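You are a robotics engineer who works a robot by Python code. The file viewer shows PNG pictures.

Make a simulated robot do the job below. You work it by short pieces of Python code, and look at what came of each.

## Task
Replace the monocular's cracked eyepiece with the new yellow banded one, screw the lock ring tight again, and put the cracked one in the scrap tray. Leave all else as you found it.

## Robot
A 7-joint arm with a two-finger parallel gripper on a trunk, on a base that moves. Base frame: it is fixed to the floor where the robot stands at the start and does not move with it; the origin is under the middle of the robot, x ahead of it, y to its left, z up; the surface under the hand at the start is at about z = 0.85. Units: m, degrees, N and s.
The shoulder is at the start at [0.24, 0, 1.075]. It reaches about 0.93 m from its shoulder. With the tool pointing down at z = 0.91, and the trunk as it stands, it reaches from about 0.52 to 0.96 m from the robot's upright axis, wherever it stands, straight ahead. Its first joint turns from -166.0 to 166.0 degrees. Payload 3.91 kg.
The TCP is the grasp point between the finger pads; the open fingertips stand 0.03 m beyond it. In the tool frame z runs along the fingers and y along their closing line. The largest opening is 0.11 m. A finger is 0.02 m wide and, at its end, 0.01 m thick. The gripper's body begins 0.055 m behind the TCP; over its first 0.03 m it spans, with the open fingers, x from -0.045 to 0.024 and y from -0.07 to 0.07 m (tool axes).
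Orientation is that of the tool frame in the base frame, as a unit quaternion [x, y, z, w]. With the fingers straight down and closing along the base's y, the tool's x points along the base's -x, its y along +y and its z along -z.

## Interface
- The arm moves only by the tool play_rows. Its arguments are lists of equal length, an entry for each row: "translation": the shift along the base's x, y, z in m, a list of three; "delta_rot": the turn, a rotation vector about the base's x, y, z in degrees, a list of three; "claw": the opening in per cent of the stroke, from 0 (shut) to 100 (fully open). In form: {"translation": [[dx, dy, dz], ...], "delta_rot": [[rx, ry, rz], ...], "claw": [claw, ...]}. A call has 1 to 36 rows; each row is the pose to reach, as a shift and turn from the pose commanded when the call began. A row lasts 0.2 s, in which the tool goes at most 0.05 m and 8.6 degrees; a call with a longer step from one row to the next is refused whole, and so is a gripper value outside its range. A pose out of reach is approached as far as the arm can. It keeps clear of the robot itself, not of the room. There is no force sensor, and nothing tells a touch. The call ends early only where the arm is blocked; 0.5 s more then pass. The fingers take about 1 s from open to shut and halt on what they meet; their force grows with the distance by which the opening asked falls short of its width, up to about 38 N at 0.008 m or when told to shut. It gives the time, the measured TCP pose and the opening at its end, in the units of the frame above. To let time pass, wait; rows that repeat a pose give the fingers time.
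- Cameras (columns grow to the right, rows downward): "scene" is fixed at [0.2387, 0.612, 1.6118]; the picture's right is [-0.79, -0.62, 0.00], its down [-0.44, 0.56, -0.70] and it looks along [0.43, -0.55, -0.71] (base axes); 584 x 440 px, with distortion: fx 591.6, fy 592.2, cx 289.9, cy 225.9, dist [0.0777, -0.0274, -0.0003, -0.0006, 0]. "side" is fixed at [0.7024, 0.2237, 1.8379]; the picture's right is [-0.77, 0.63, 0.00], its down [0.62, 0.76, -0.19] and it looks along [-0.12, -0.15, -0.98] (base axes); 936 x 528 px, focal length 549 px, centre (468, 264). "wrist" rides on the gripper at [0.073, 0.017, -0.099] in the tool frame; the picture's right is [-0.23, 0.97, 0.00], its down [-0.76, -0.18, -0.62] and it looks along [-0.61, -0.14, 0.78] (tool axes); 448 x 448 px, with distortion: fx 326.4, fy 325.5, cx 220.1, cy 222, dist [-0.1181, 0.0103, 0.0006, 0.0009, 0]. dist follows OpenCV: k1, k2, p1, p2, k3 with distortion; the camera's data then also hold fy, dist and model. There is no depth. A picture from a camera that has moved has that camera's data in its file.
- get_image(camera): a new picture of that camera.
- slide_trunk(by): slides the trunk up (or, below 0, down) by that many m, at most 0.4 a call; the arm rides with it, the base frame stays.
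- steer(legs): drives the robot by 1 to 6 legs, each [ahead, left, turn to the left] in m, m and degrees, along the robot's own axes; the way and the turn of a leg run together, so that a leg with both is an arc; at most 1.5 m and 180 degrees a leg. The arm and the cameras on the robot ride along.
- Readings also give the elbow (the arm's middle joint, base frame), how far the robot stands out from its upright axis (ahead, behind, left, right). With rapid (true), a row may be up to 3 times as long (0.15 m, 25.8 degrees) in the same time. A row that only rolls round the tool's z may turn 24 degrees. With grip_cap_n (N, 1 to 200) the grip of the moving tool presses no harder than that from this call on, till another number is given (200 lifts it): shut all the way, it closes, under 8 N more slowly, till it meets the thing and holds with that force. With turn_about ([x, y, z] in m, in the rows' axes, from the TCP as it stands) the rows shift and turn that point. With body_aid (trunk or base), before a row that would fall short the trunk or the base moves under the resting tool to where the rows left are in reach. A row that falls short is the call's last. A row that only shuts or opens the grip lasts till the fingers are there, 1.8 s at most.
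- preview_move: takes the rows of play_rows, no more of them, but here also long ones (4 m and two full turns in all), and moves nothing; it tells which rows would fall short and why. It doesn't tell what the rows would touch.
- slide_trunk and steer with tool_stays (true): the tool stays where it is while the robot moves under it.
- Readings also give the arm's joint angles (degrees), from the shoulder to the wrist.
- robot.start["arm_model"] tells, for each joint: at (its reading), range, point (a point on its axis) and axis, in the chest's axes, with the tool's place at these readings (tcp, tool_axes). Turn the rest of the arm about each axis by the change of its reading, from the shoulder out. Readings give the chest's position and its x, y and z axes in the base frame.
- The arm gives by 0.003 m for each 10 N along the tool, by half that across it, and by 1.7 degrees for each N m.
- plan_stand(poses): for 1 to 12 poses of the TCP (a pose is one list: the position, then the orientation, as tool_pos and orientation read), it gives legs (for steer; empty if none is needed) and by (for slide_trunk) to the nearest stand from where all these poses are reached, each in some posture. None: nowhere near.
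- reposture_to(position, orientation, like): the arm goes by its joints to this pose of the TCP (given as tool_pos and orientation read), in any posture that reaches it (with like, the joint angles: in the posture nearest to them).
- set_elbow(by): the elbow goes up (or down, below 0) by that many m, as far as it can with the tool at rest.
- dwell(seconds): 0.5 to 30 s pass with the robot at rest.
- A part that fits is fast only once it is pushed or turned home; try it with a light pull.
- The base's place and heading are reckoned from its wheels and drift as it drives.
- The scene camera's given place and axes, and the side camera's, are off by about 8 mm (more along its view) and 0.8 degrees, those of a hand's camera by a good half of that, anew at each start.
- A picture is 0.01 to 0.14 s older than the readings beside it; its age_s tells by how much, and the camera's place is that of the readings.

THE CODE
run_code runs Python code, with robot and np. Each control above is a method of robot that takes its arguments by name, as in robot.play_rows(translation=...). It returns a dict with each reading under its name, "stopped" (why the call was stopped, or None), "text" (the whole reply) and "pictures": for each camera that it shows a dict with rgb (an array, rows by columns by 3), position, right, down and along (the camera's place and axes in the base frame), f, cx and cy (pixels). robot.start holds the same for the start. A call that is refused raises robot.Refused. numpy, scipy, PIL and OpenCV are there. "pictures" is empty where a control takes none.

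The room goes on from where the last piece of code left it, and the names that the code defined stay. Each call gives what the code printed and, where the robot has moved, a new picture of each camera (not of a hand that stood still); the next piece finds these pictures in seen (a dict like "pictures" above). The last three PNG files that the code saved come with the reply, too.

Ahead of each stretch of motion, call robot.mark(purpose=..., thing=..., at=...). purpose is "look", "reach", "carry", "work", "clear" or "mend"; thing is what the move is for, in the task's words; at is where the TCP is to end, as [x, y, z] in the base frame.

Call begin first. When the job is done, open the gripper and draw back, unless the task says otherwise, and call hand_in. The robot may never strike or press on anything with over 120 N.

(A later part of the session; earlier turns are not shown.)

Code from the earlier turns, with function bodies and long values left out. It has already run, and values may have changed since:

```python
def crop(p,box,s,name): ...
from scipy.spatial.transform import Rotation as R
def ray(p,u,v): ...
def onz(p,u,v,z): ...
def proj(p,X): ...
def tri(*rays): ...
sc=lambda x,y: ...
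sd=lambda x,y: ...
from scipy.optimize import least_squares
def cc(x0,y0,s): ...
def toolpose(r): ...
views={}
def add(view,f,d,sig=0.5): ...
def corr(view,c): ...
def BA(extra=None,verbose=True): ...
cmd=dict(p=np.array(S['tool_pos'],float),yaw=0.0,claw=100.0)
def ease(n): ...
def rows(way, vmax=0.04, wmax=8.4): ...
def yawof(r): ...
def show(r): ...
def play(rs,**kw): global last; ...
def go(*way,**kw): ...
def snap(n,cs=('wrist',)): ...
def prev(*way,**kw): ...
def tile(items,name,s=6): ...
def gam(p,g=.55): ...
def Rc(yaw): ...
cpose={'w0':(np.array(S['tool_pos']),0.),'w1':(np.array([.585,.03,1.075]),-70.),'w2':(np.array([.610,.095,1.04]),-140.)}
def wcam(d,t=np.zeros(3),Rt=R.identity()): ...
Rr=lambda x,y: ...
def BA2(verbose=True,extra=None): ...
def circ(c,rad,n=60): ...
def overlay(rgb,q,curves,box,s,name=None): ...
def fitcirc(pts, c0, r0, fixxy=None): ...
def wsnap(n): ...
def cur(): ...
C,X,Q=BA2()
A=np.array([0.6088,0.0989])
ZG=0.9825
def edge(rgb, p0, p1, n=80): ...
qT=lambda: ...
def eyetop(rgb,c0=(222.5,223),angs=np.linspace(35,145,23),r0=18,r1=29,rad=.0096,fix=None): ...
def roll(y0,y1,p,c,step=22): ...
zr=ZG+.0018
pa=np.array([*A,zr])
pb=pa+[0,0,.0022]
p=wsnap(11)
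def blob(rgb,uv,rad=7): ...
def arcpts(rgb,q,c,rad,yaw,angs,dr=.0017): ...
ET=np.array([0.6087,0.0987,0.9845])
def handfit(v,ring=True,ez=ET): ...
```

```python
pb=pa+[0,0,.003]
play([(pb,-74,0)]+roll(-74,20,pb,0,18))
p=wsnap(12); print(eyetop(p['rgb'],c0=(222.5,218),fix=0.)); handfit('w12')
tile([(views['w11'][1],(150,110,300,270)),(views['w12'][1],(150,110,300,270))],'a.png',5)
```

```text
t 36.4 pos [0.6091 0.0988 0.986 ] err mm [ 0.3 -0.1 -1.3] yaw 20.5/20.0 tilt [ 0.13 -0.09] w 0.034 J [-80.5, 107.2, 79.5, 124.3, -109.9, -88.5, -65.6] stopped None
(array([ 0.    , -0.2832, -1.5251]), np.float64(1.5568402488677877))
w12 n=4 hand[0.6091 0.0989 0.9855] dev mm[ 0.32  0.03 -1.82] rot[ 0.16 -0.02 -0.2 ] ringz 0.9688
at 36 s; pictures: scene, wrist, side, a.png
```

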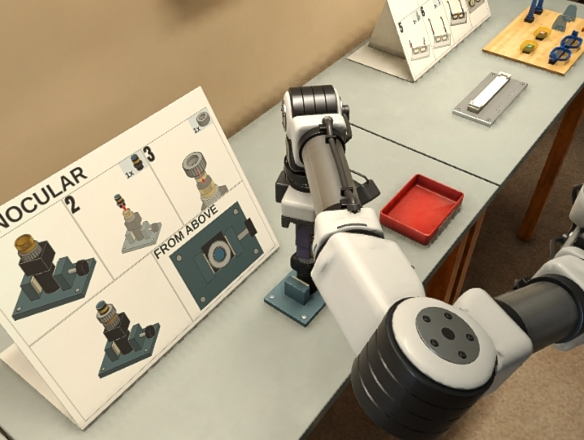

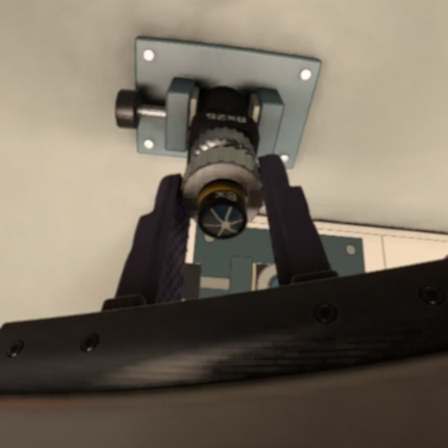

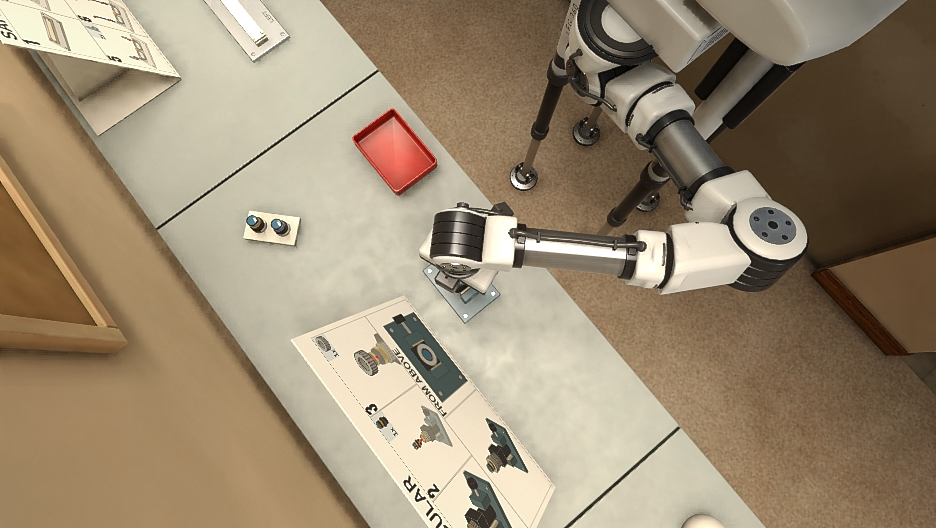

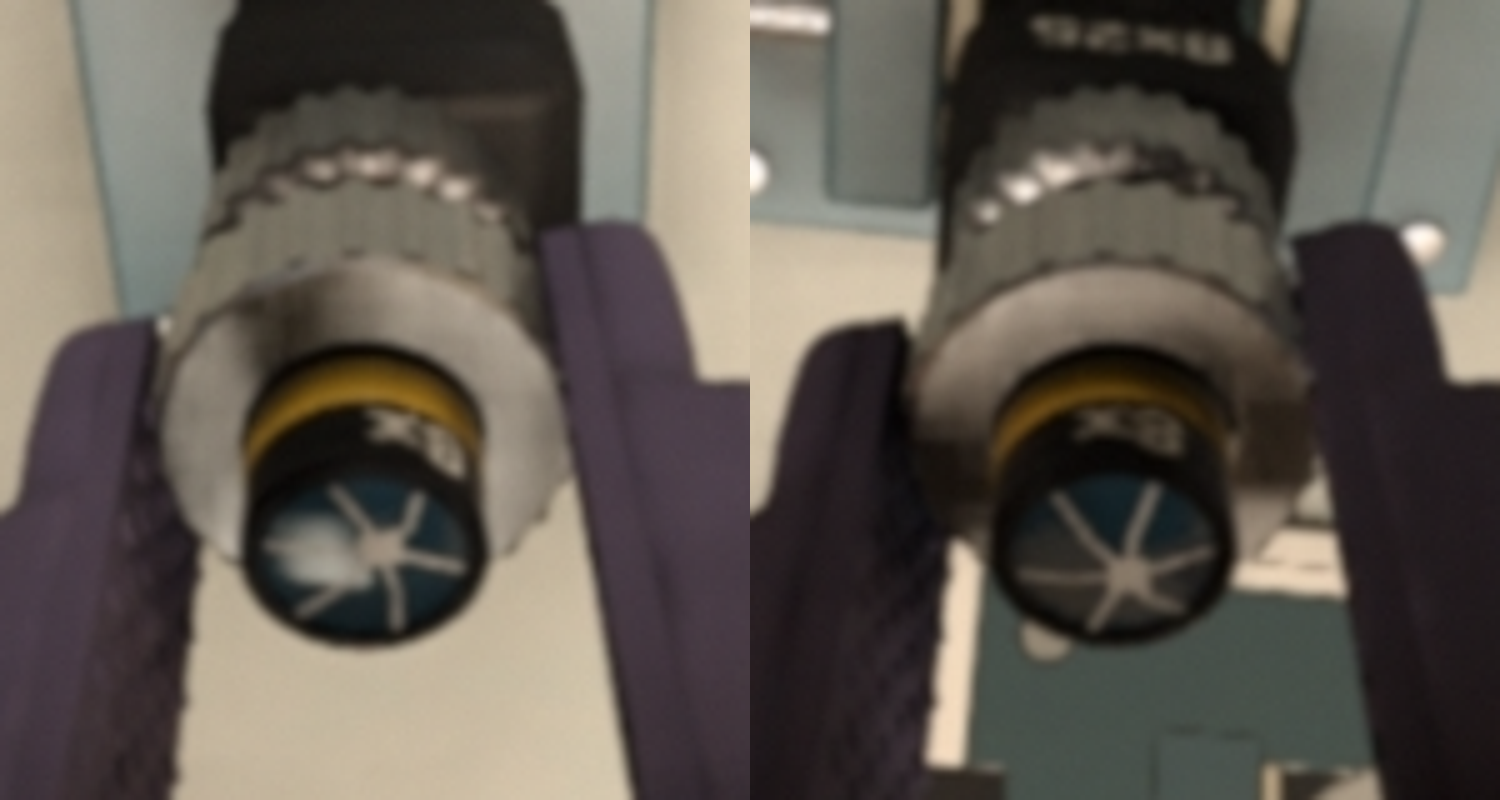

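```python
pb=pa+[0,0,.0038]
play([(pb,26,0)]+roll(26,120,pb,0,18))
p=wsnap(13); print(eyetop(p['rgb'],c0=(222.5,217),fix=0.)); handfit('w13')
tile([(views['w12'][1],(150,110,300,270)),(views['w13'][1],(150,110,300,270))],'a.png',5)
```

```text
t 38.4 pos [0.6086 0.0999 0.9853] err mm [-0.2  1.  -2.8] yaw 120.3/120.0 tilt [-0.08  0.31] w 0.034 J [-81.0, 110.1, 80.7, 124.3, -111.7, -86.3, -164.4] stopped None
(array([ 0.    , -0.2745, -1.7841]), np.float64(0.12313578516640576))
w13 n=3 hand[0.6086 0.0983 0.9865] dev mm[-0.18 -0.58 -1.57] rot[ 0.42  0.25 -0.3 ] ringz 0.9687
at 38 s; pictures: scene, wrist, side, a.png
```

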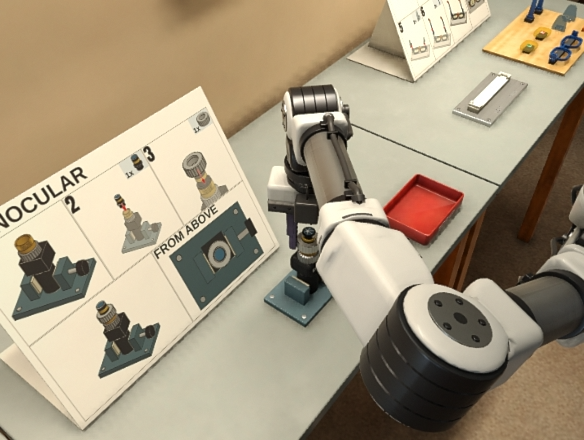

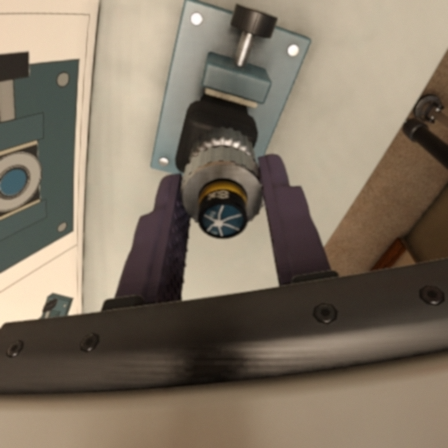

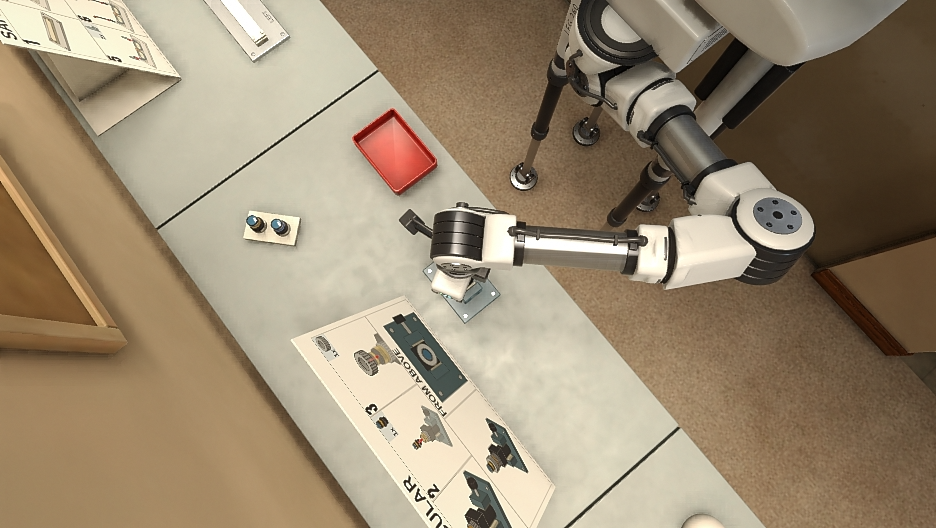

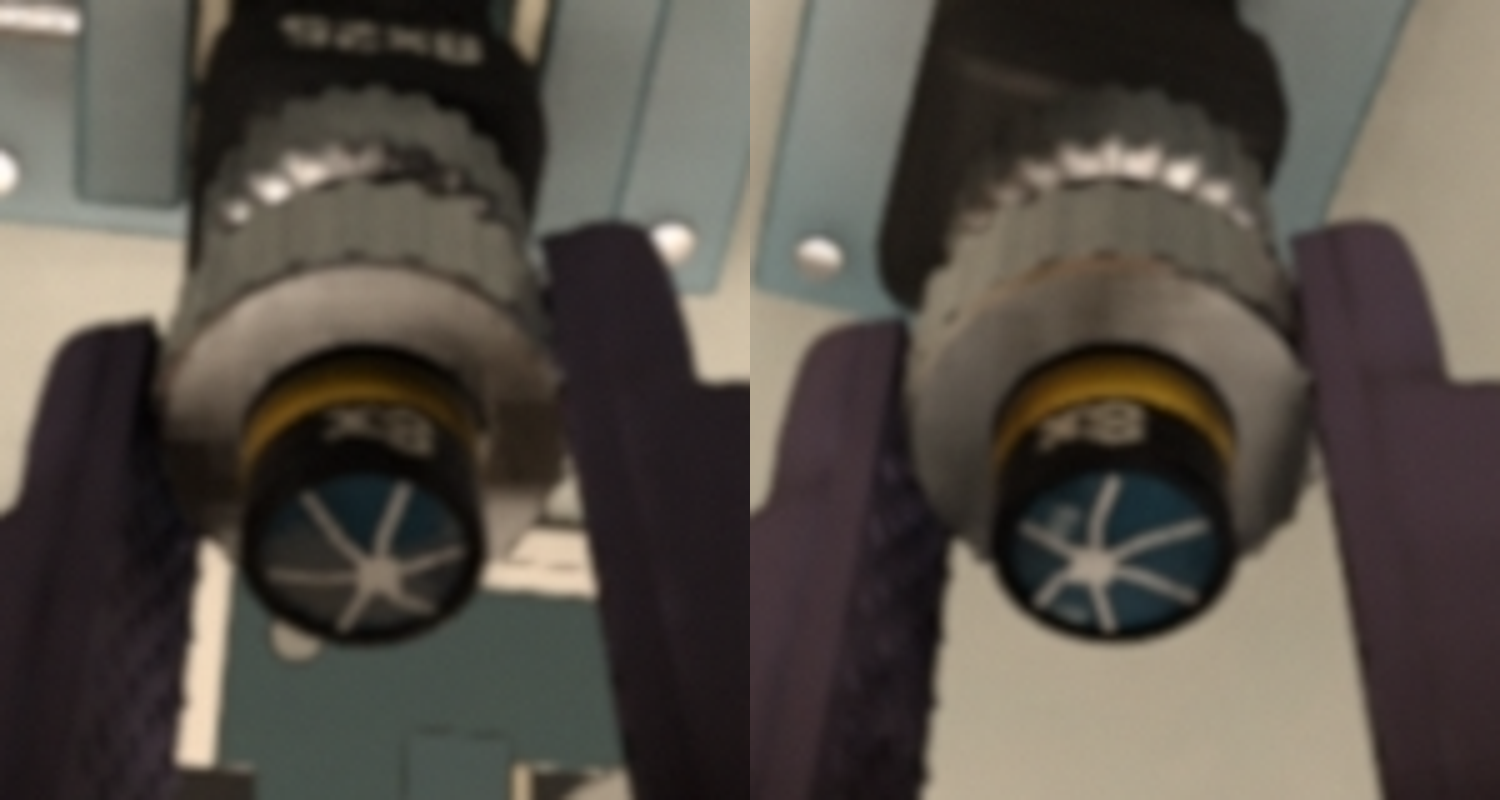

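```python
zr=ZG+.0023
pa=np.array([*A,zr])
robot.mark(purpose='work',thing='lock ring',at=[A[0],A[1],zr+.003])
play([(pa,120,0),(pa,120,44)]+roll(120,-210,pa,44)+[(pa,-210,0)])
p=wsnap(14); print(eyetop(p['rgb'],c0=(222.5,218),fix=0.)); handfit('w14')
pb=pa+[0,0,.003]
play([(pb,-204,0)]+roll(-204,-60,pb,0,20))
p=wsnap(15); print(eyetop(p['rgb'],c0=(222.5,217),fix=0.)); handfit('w15')
tile([(views['w14'][1],(150,110,300,270)),(views['w15'][1],(150,110,300,270))],'a.png',5)
```

```text
t 43.6 pos [0.6076 0.0988 0.9855] err mm [-1.2 -0.1  0.7] yaw -210.1/-210.0 tilt [ 0.11 -0.03] w 0.0341 J [-77.7, 95.5, 73.8, 124.5, -103.9, -100.0, 161.3] stopped None
(array([ 0.    , -0.164 , -0.4412]), np.float64(0.10732397706889919))
w14 n=3 hand[0.6089 0.0984 0.9853] dev mm[ 0.07 -0.52  0.48] rot[ 0.15  0.03 -0.05] ringz 0.9688
t 46.2 pos [0.6074 0.0979 0.9873] err mm [-1.4 -1.  -0.5] yaw -59.7/-60.0 tilt [ 0.1  -0.06] w 0.034 J [-80.4, 106.8, 79.1, 124.3, -110.0, -89.2, 14.4] stopped None
(array([ 0.    ,  0.2722, -2.538 ]), np.float64(0.11222904045371344))
w15 n=3 hand[0.608  0.0997 0.9885] dev mm[-0.84  0.85  0.66] rot[-0.08 -0.26  0.07] ringz 0.9668
at 46 s; pictures: scene, wrist, side, a.png
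```

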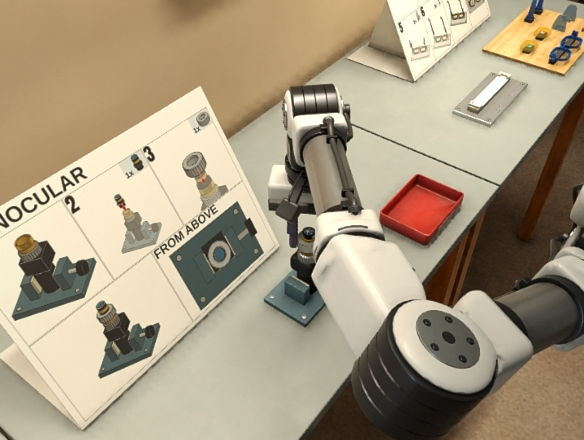

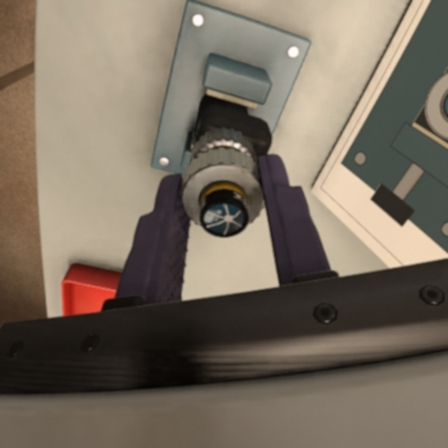

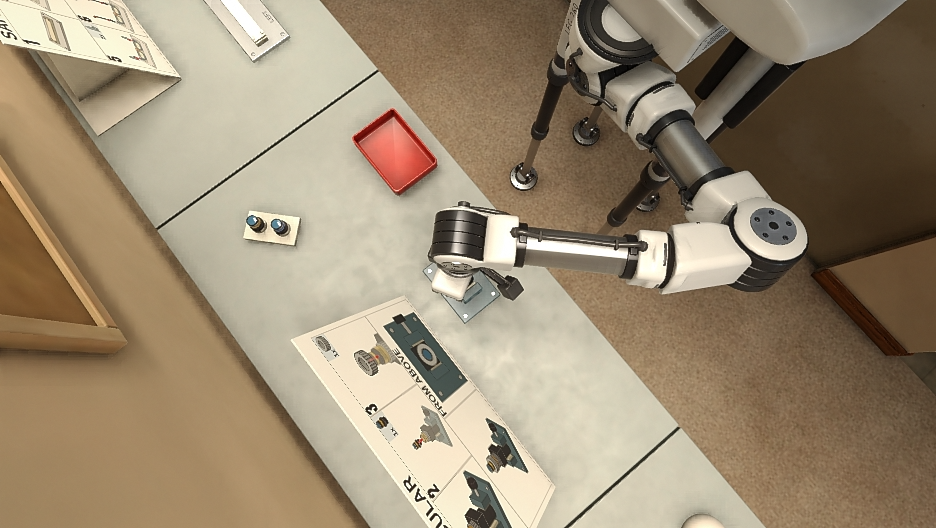

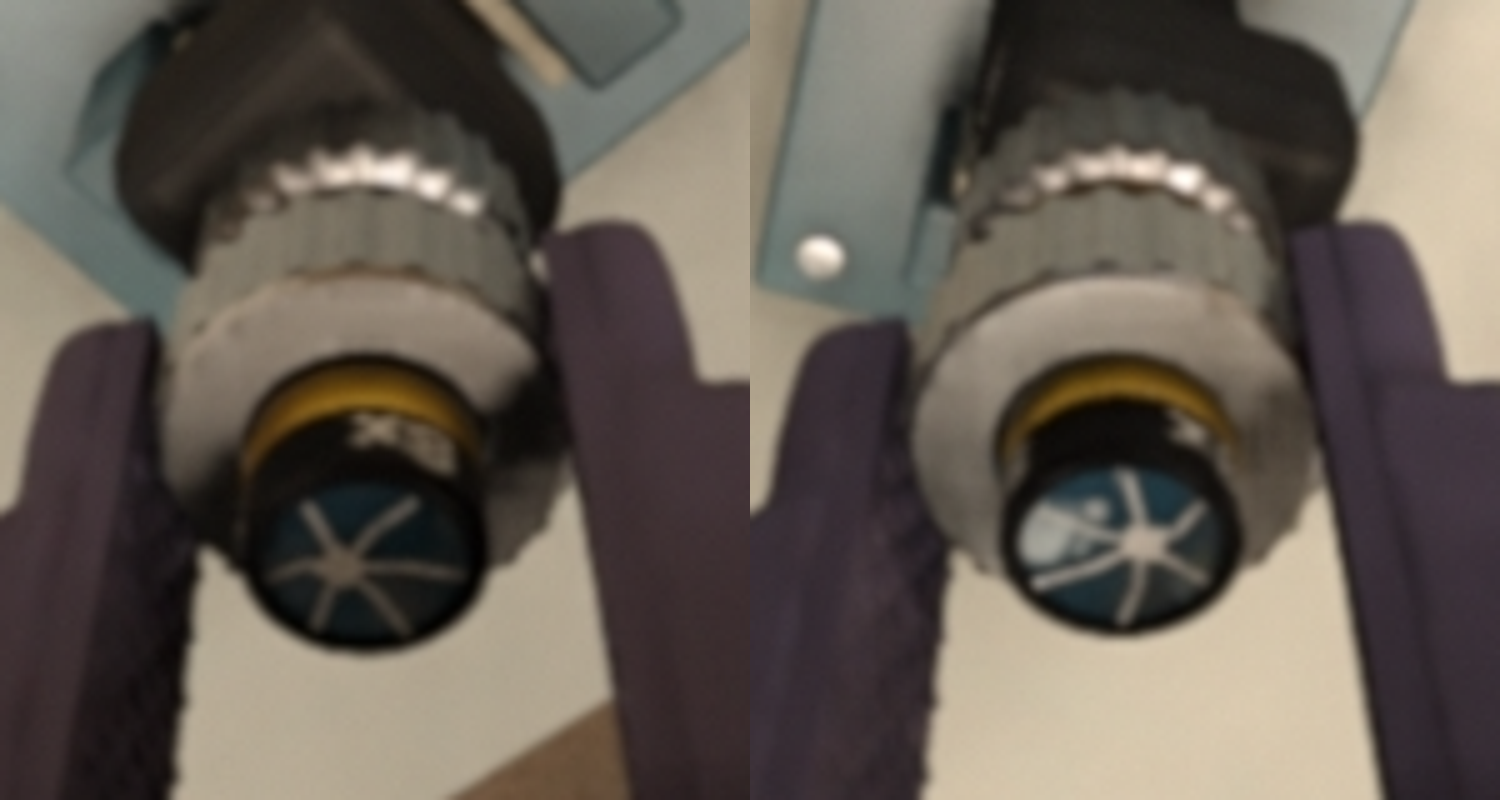

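```python
print('partition',onz(Q['sd0'],812,272,0),onz(Q['sd0'],910,355,0),onz(Q['sd0'],812,272,.7),onz(Q['sd0'],910,355,.7))
RP=np.array([0.59,0.225])
prev(([*A,1.03],-60,0),([*RP,1.0],-60,0),([*RP,.877],-60,0))
robot.mark(purpose='carry',thing='lock ring',at=[RP[0],RP[1],0.877])
r=go(([*A,1.0],-60,0,.006),([*A,1.03],-60,0,.012)); print(r['elbow'])
p=wsnap(16)
crop(p,(150,90,300,270),5,'a.png')
```

```text
partition [-0.4333  0.7162  0.    ] [-0.4879  1.1199  0.    ] [-0.002   0.5293  0.7   ] [-0.0359  0.7798  0.7   ]
every row is in reach
t 47.8 pos [0.6076 0.0991 1.0317] err mm [-1.2  0.2  1.7] yaw -60.0/-60.0 tilt [-0.16 -0.04] w 0.034 J [-80.4, 108.7, 73.6, 121.5, -114.5, -93.6, 15.4] stopped None
[0.3286, 0.3262, 1.1996]
at 48 s; pictures: scene, wrist, side, a.png
```

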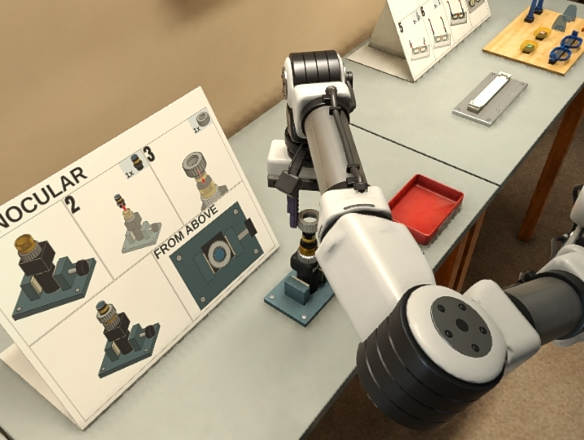

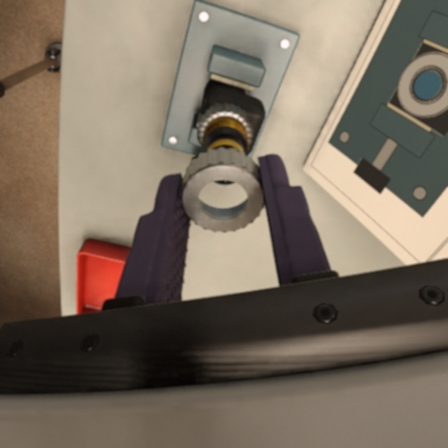

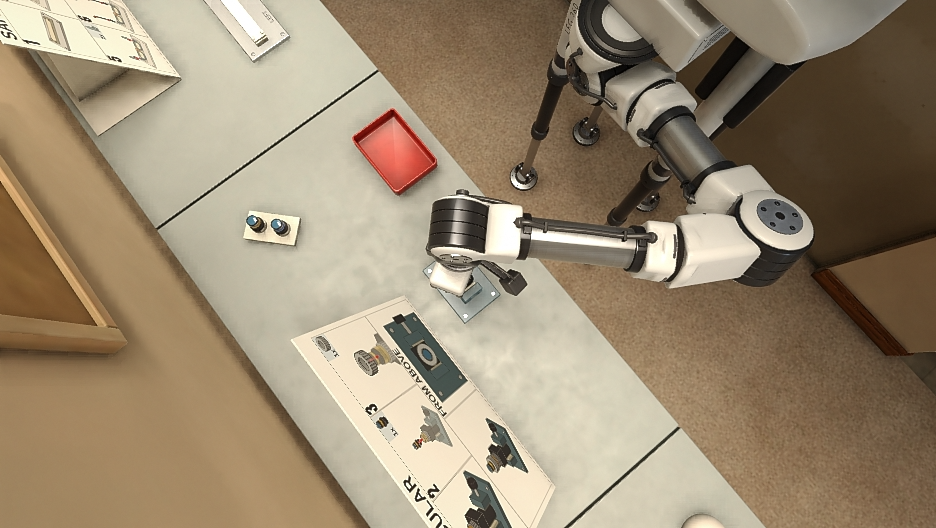

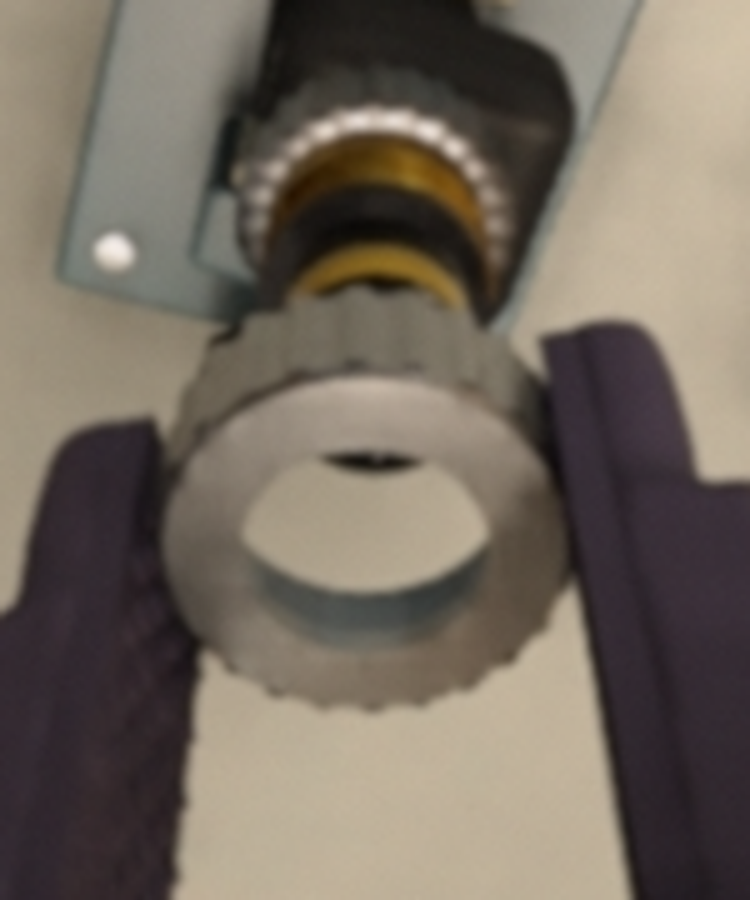

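```python
r=go(([0.603,0.145,1.025],-60,0,.025),([0.593,0.205,0.985],-60,0),([*RP,0.93],-60,0,.03),([*RP,0.89],-60,0,.02),([*RP,0.8782],-60,0,.004)); print(r['elbow'])
p=wsnap(17)
tile([(views['w16'][1],(150,110,300,270)),(views['w17'][1],(150,110,300,270))],'a.png',5)
```

```text
t 50.3 pos [0.5876 0.224  0.8796] err mm [-2.4 -1.   1.4] yaw -60.0/-60.0 tilt [-0.06 -0.1 ] w 0.034 J [-93.4, 94.7, 91.2, 121.2, -93.5, -86.6, 32.4] stopped None
[0.2556, 0.3579, 1.1032]
at 50 s; pictures: scene, wrist, side, a.png
```

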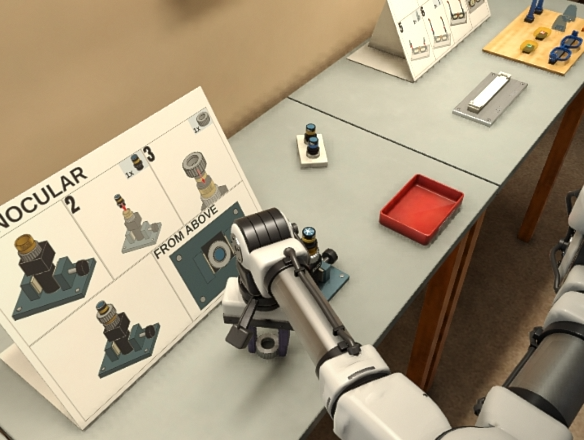

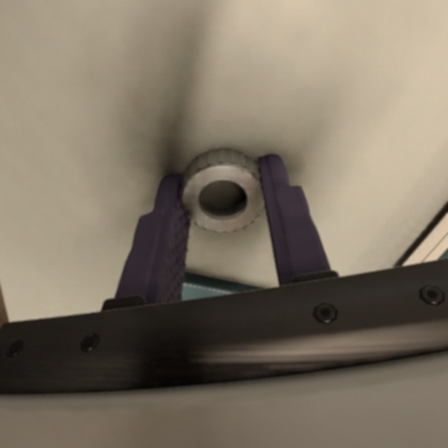

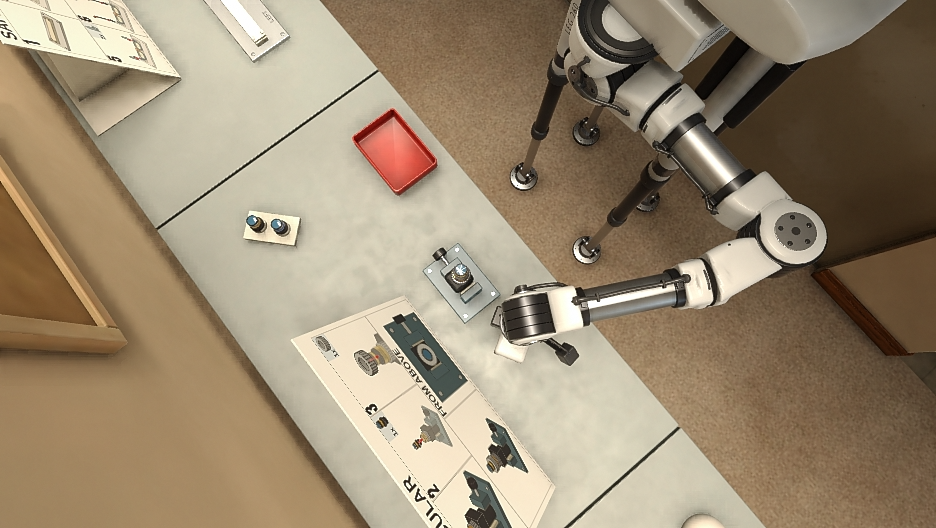

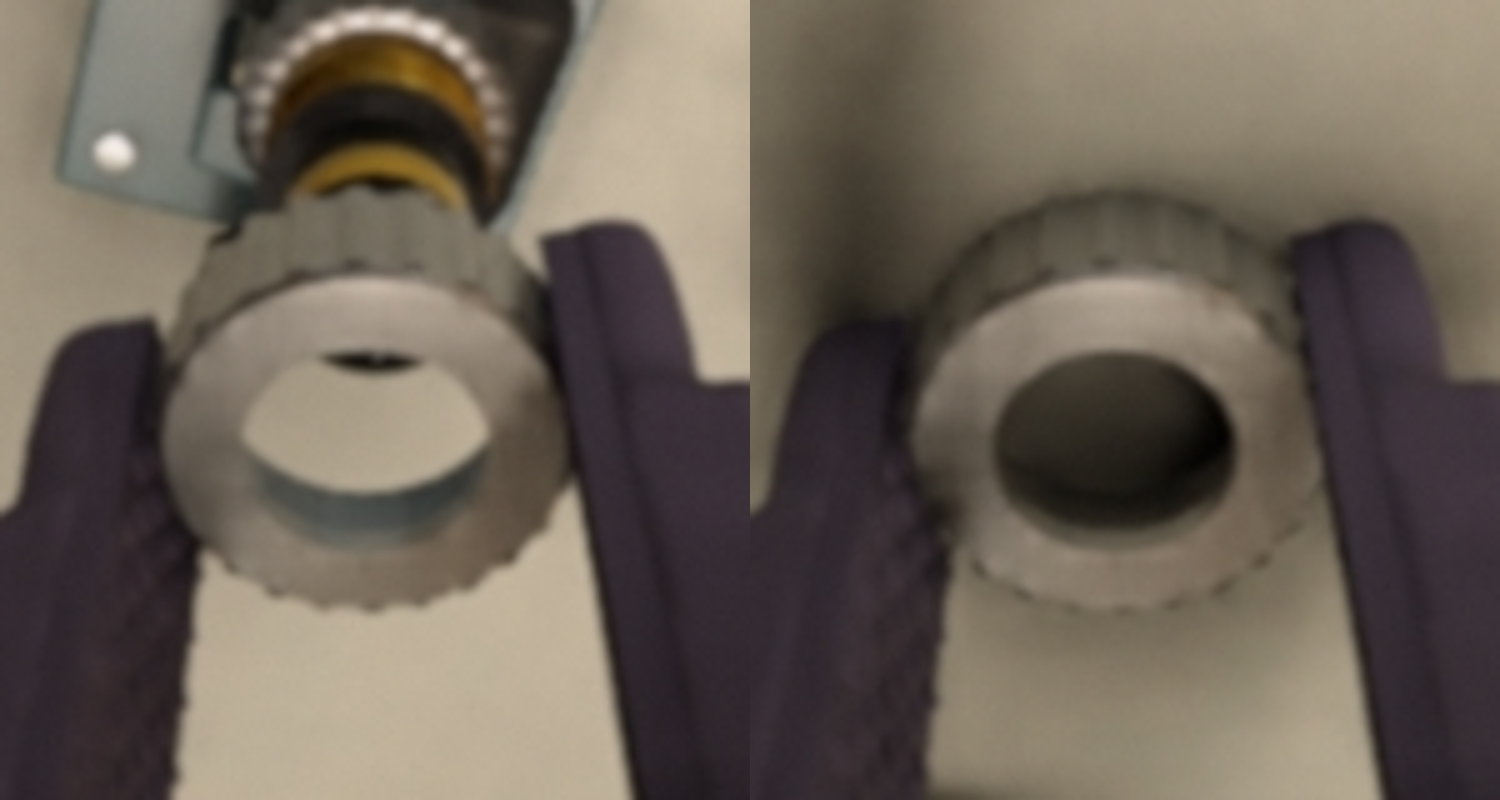

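```python
snap(17,('scene','side'))
robot.mark(purpose='clear',thing='lock ring',at=[RP[0],RP[1],0.93])
play([(cmd['p'].copy(),-60,44)])
p=wsnap(18)
robot.mark(purpose='reach',thing='cracked eyepiece',at=[A[0],A[1],0.997])
r=go(([*RP,0.93],-60,44,.026),([0.593,0.205,0.99],-57,44),([0.603,0.145,1.03],-52,44),([*A,1.028],-47,44,.025)); print(r['elbow'])
p=wsnap(19)
tile([(views['w17'][1],(150,110,300,270)),(views['w18'][1],(150,110,300,270))],'a.png',5)
crop(p,(170,90,280,220),8,'b.png')
crop(views['sc17'][1],(285,115,340,175),14,'c.png')
```

```text
t 51.2 pos [0.5876 0.2242 0.8796] err mm [-2.4 -0.8  1.4] yaw -60.0/-60.0 tilt [-0.06 -0.1 ] w 0.0482 J [-93.4, 94.7, 91.1, 121.2, -93.5, -86.6, 32.4] stopped None
t 53.3 pos [0.6075 0.0984 1.0272] err mm [-1.3 -0.5 -0.8] yaw -47.1/-47.0 tilt [0.15 0.06] w 0.0482 J [-80.7, 109.3, 74.3, 121.8, -114.5, -92.5, 2.8] stopped None
[0.329, 0.3291, 1.2006]
at 53 s; pictures: scene, wrist, side, a.png, b.png, c.png
```

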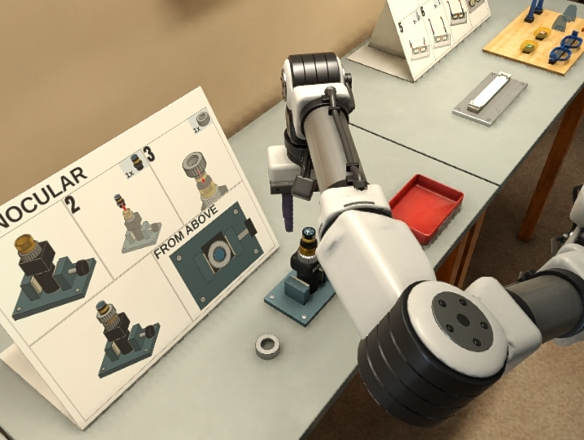

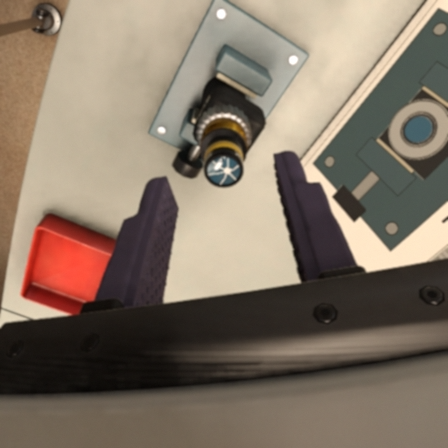

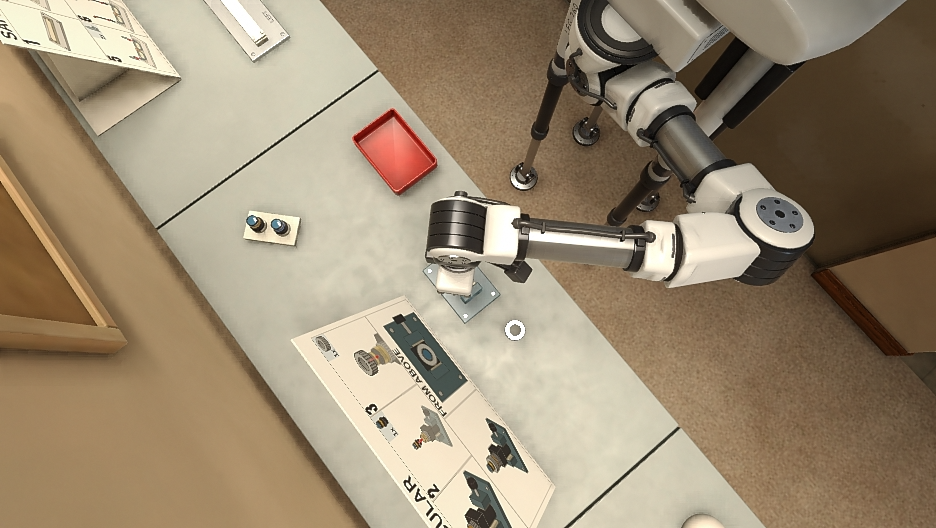

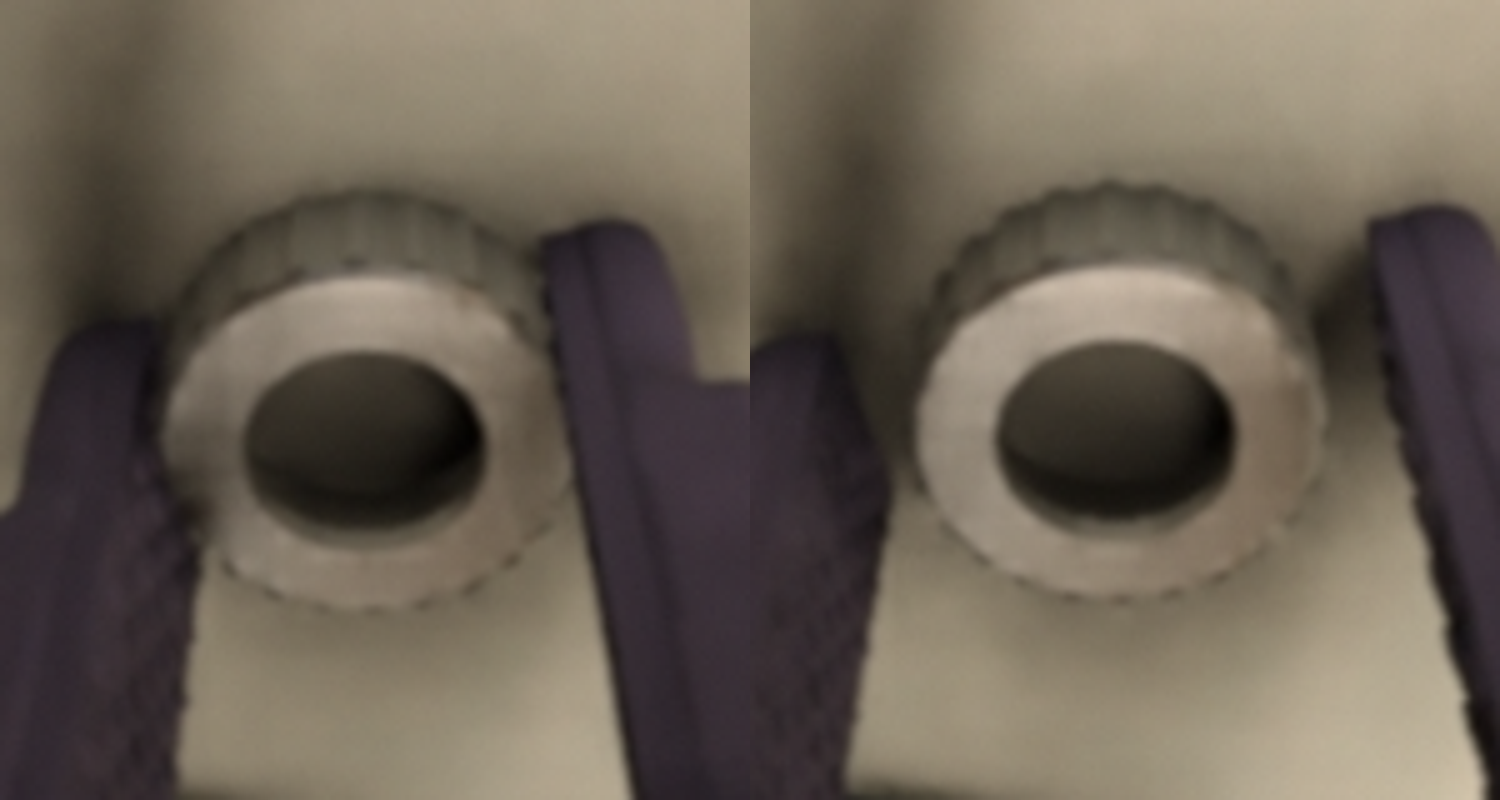

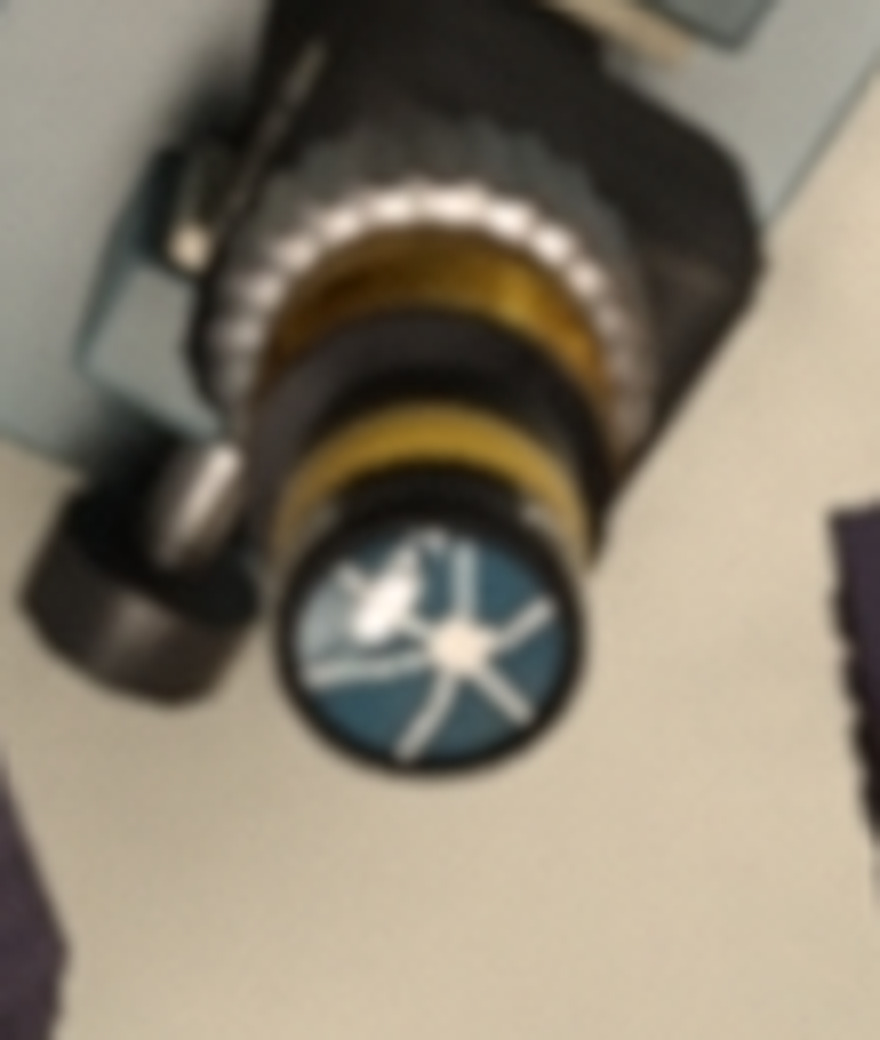

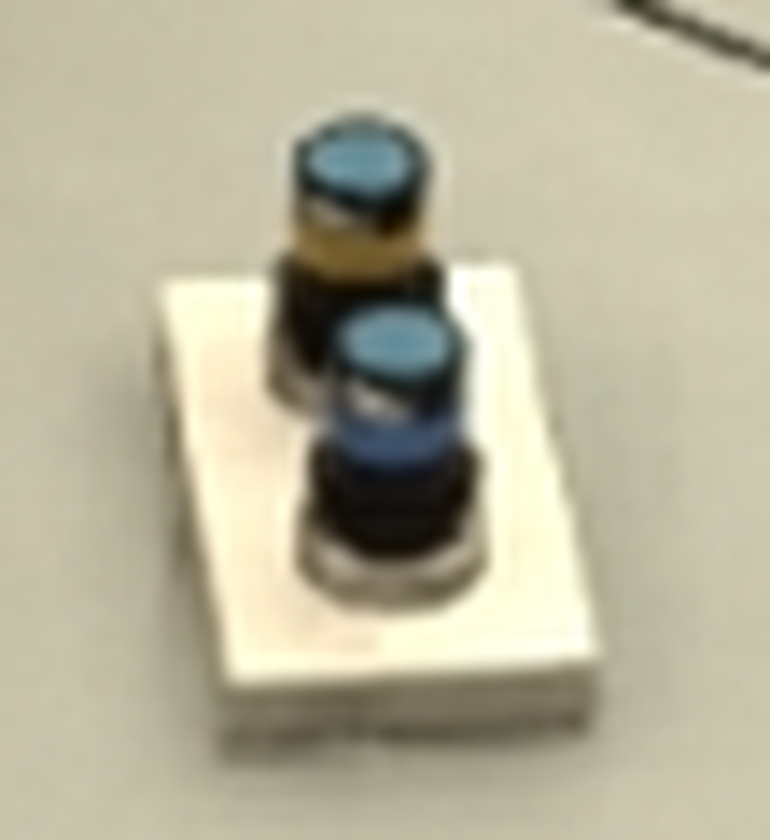

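```python
handfit('w19',ring=False)
ZE=0.9965
pe=np.array([*A,ZE])
rs=rows([(pe,-47,30,.011)]); rs=[(p,y,30) for p,y,c in rs]
play(rs)
p=wsnap(20); print(eyetop(p['rgb'],c0=(223,203),r0=16,r1=27,fix=0.)); handfit('w20',ring=False)
play([(pe,-47,0)],grip_cap_n=25)
p=wsnap(21); print(eyetop(p['rgb'],c0=(223,203),r0=16,r1=27,fix=0.)); handfit('w21',ring=False)
tile([(views['w20'][1],(170,110,280,240)),(views['w21'][1],(170,110,280,240))],'a.png',7)
```

```text
w19 n=3 hand[0.608  0.0996 1.0283] dev mm[-0.81  0.65  0.29] rot[ 0.34  0.32 -0.03]
t 54.3 pos [0.6065 0.0989 0.9961] err mm [-2.3  0.  -0.4] yaw -47.1/-47.0 tilt [0.15 0.06] w 0.0334 J [-80.5, 106.9, 77.7, 123.9, -110.7, -90.4, 1.7] stopped None
(array([  0.    ,   0.4518, -10.9026]), np.float64(0.11663791006889627))
w20 n=3 hand[0.6072 0.1001 0.9979] dev mm[-1.56  1.17  1.45] rot[ 0.21 -0.01  0.  ]
t 55.6 pos [0.6066 0.0989 0.9961] err mm [-2.2  0.  -0.4] yaw -47.1/-47.0 tilt [0.15 0.06] w 0.0186 J [-80.5, 106.9, 77.7, 123.9, -110.7, -90.4, 1.7] stopped None
(array([  0.    ,   0.2381, -10.2238]), np.float64(1.6325221924094226))
w21 n=3 hand[0.6076 0.1004 0.9972] dev mm[-1.16  1.5   0.7 ] rot[-0.    0.14 -0.01]
at 56 s; pictures: scene, wrist, side, a.png
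```

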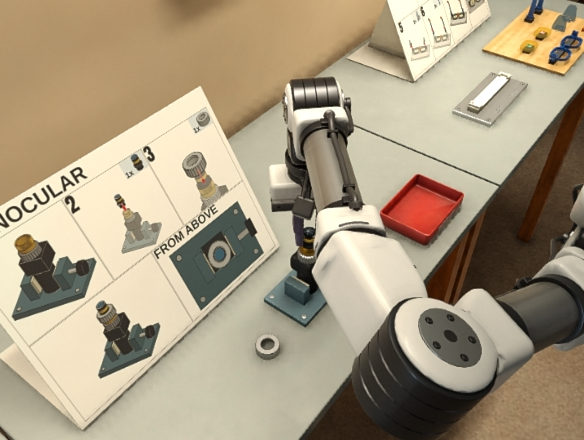

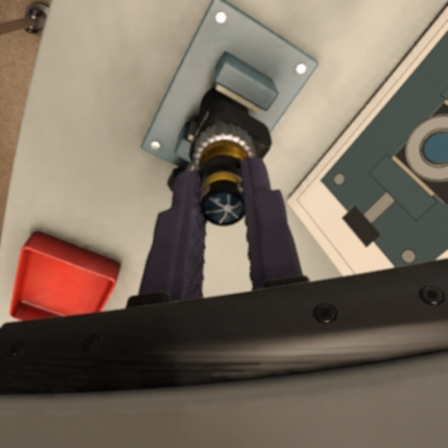

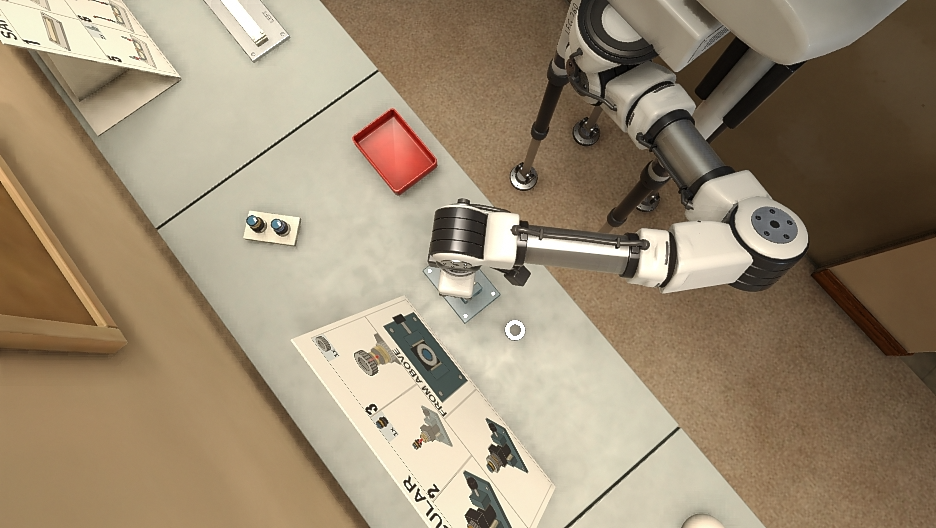

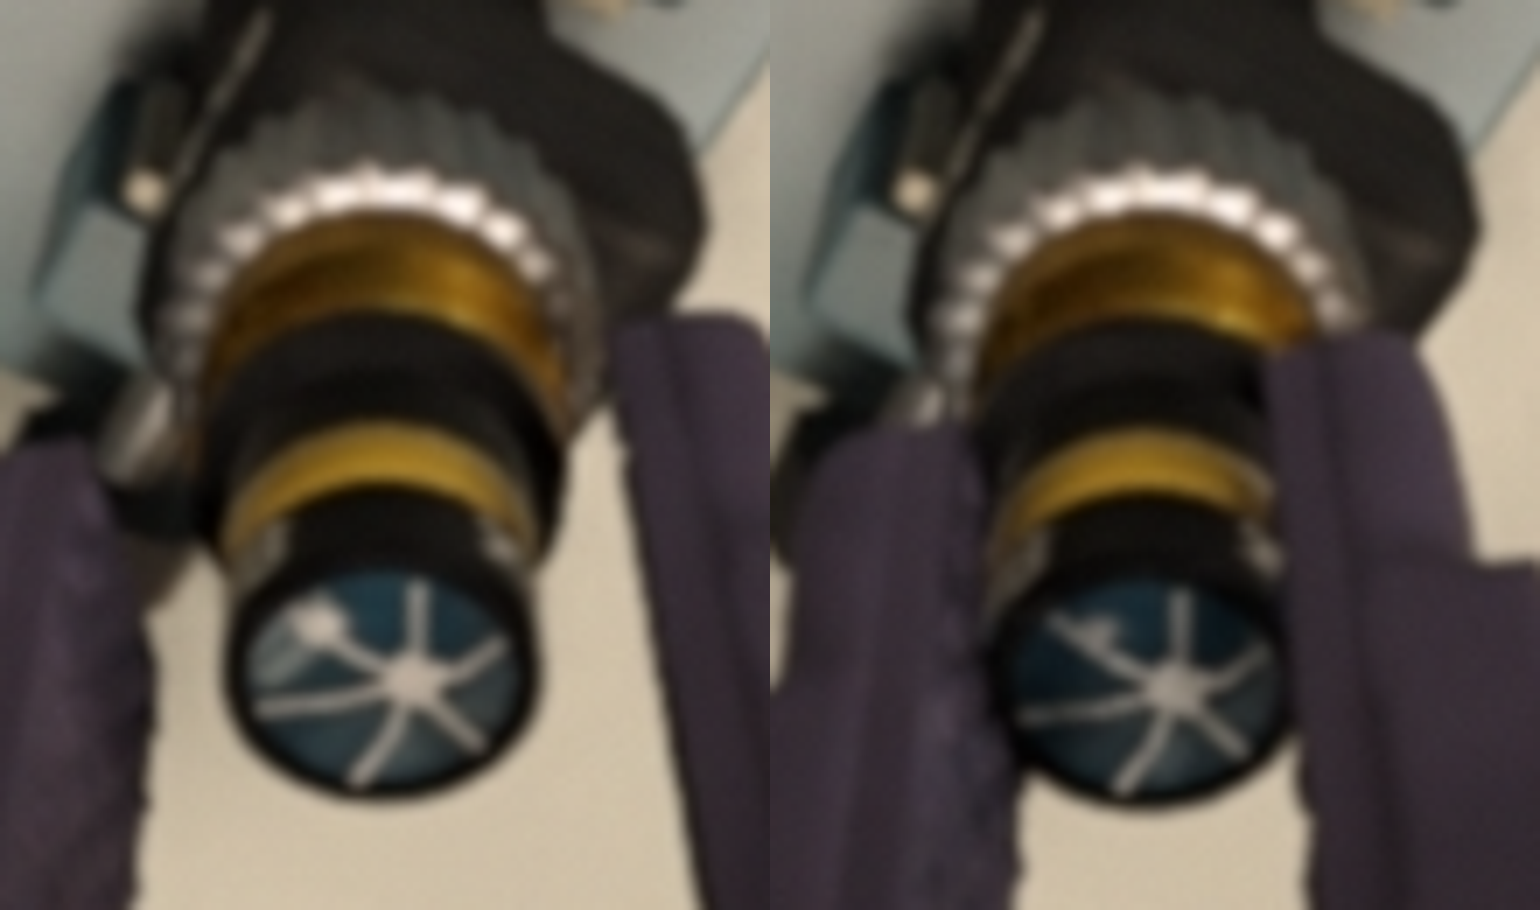

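```python
PK=np.array([0.69,-0.085])
robot.mark(purpose='carry',thing='cracked eyepiece',at=[PK[0],PK[1],0.90])
r=go(([*A,ZE+.015],-47,0,.005),([*A,ZE+.04],-47,0,.013)); print(r['elbow'])
p=wsnap(22); snap(22,('scene','side'))
crop(p,(170,90,280,240),7,'a.png')
crop(views['sc22'][1],(280,195,335,275),12,'b.png')
g=cc(285,115,14)
q17=corr('sc17',C)
for n,a,b in [('yel',(361,163),(108,153)),('blue',(400,347),(231,170)),('hA',(600,655),(355,138)),('hB',(230,685),(325,276)),('hC',(160,283),(68,238)),('hD',(513,265),(97,104))]:
    print(n,tri(ray(q17,*g(*a)),ray(Q['sd0'],*sd(*b))))
```

```text
t 57.0 pos [0.606  0.0985 1.0379] err mm [-2.8 -0.4  1.4] yaw -47.1/-47.0 tilt [0.15 0.06] w 0.0186 J [-80.6, 109.4, 72.8, 121.2, -115.3, -93.7, 2.7] stopped None
[0.3288, 0.3223, 1.2015]
yel (array([ 0.8342, -0.2149,  0.8982]), [np.float64(6.852960272925049e-06), np.float64(6.852960272821881e-06)])
blue (array([ 0.8037, -0.1829,  0.8977]), [np.float64(8.370032360614239e-05), np.float64(8.370032360608385e-05)])
hA (array([ 0.7648, -0.1793,  0.8632]), [np.float64(7.347724455504554e-05), np.float64(7.347724455535232e-05)])
hB (array([ 0.8041, -0.144 ,  0.8614]), [np.float64(0.00024037474658705939), np.float64(0.00024037474658720635)])
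hC (array([ 0.8692, -0.2135,  0.8626]), [np.float64(0.0006512263105022991), np.float64(0.0006512263105022991)])
hD (array([ 0.8317, -0.2508,  0.8604]), [np.float64(0.00036003705526136743), np.float64(0.0003600370552615636)])
at 57 s; pictures: scene, wrist, side, a.png, b.png
```

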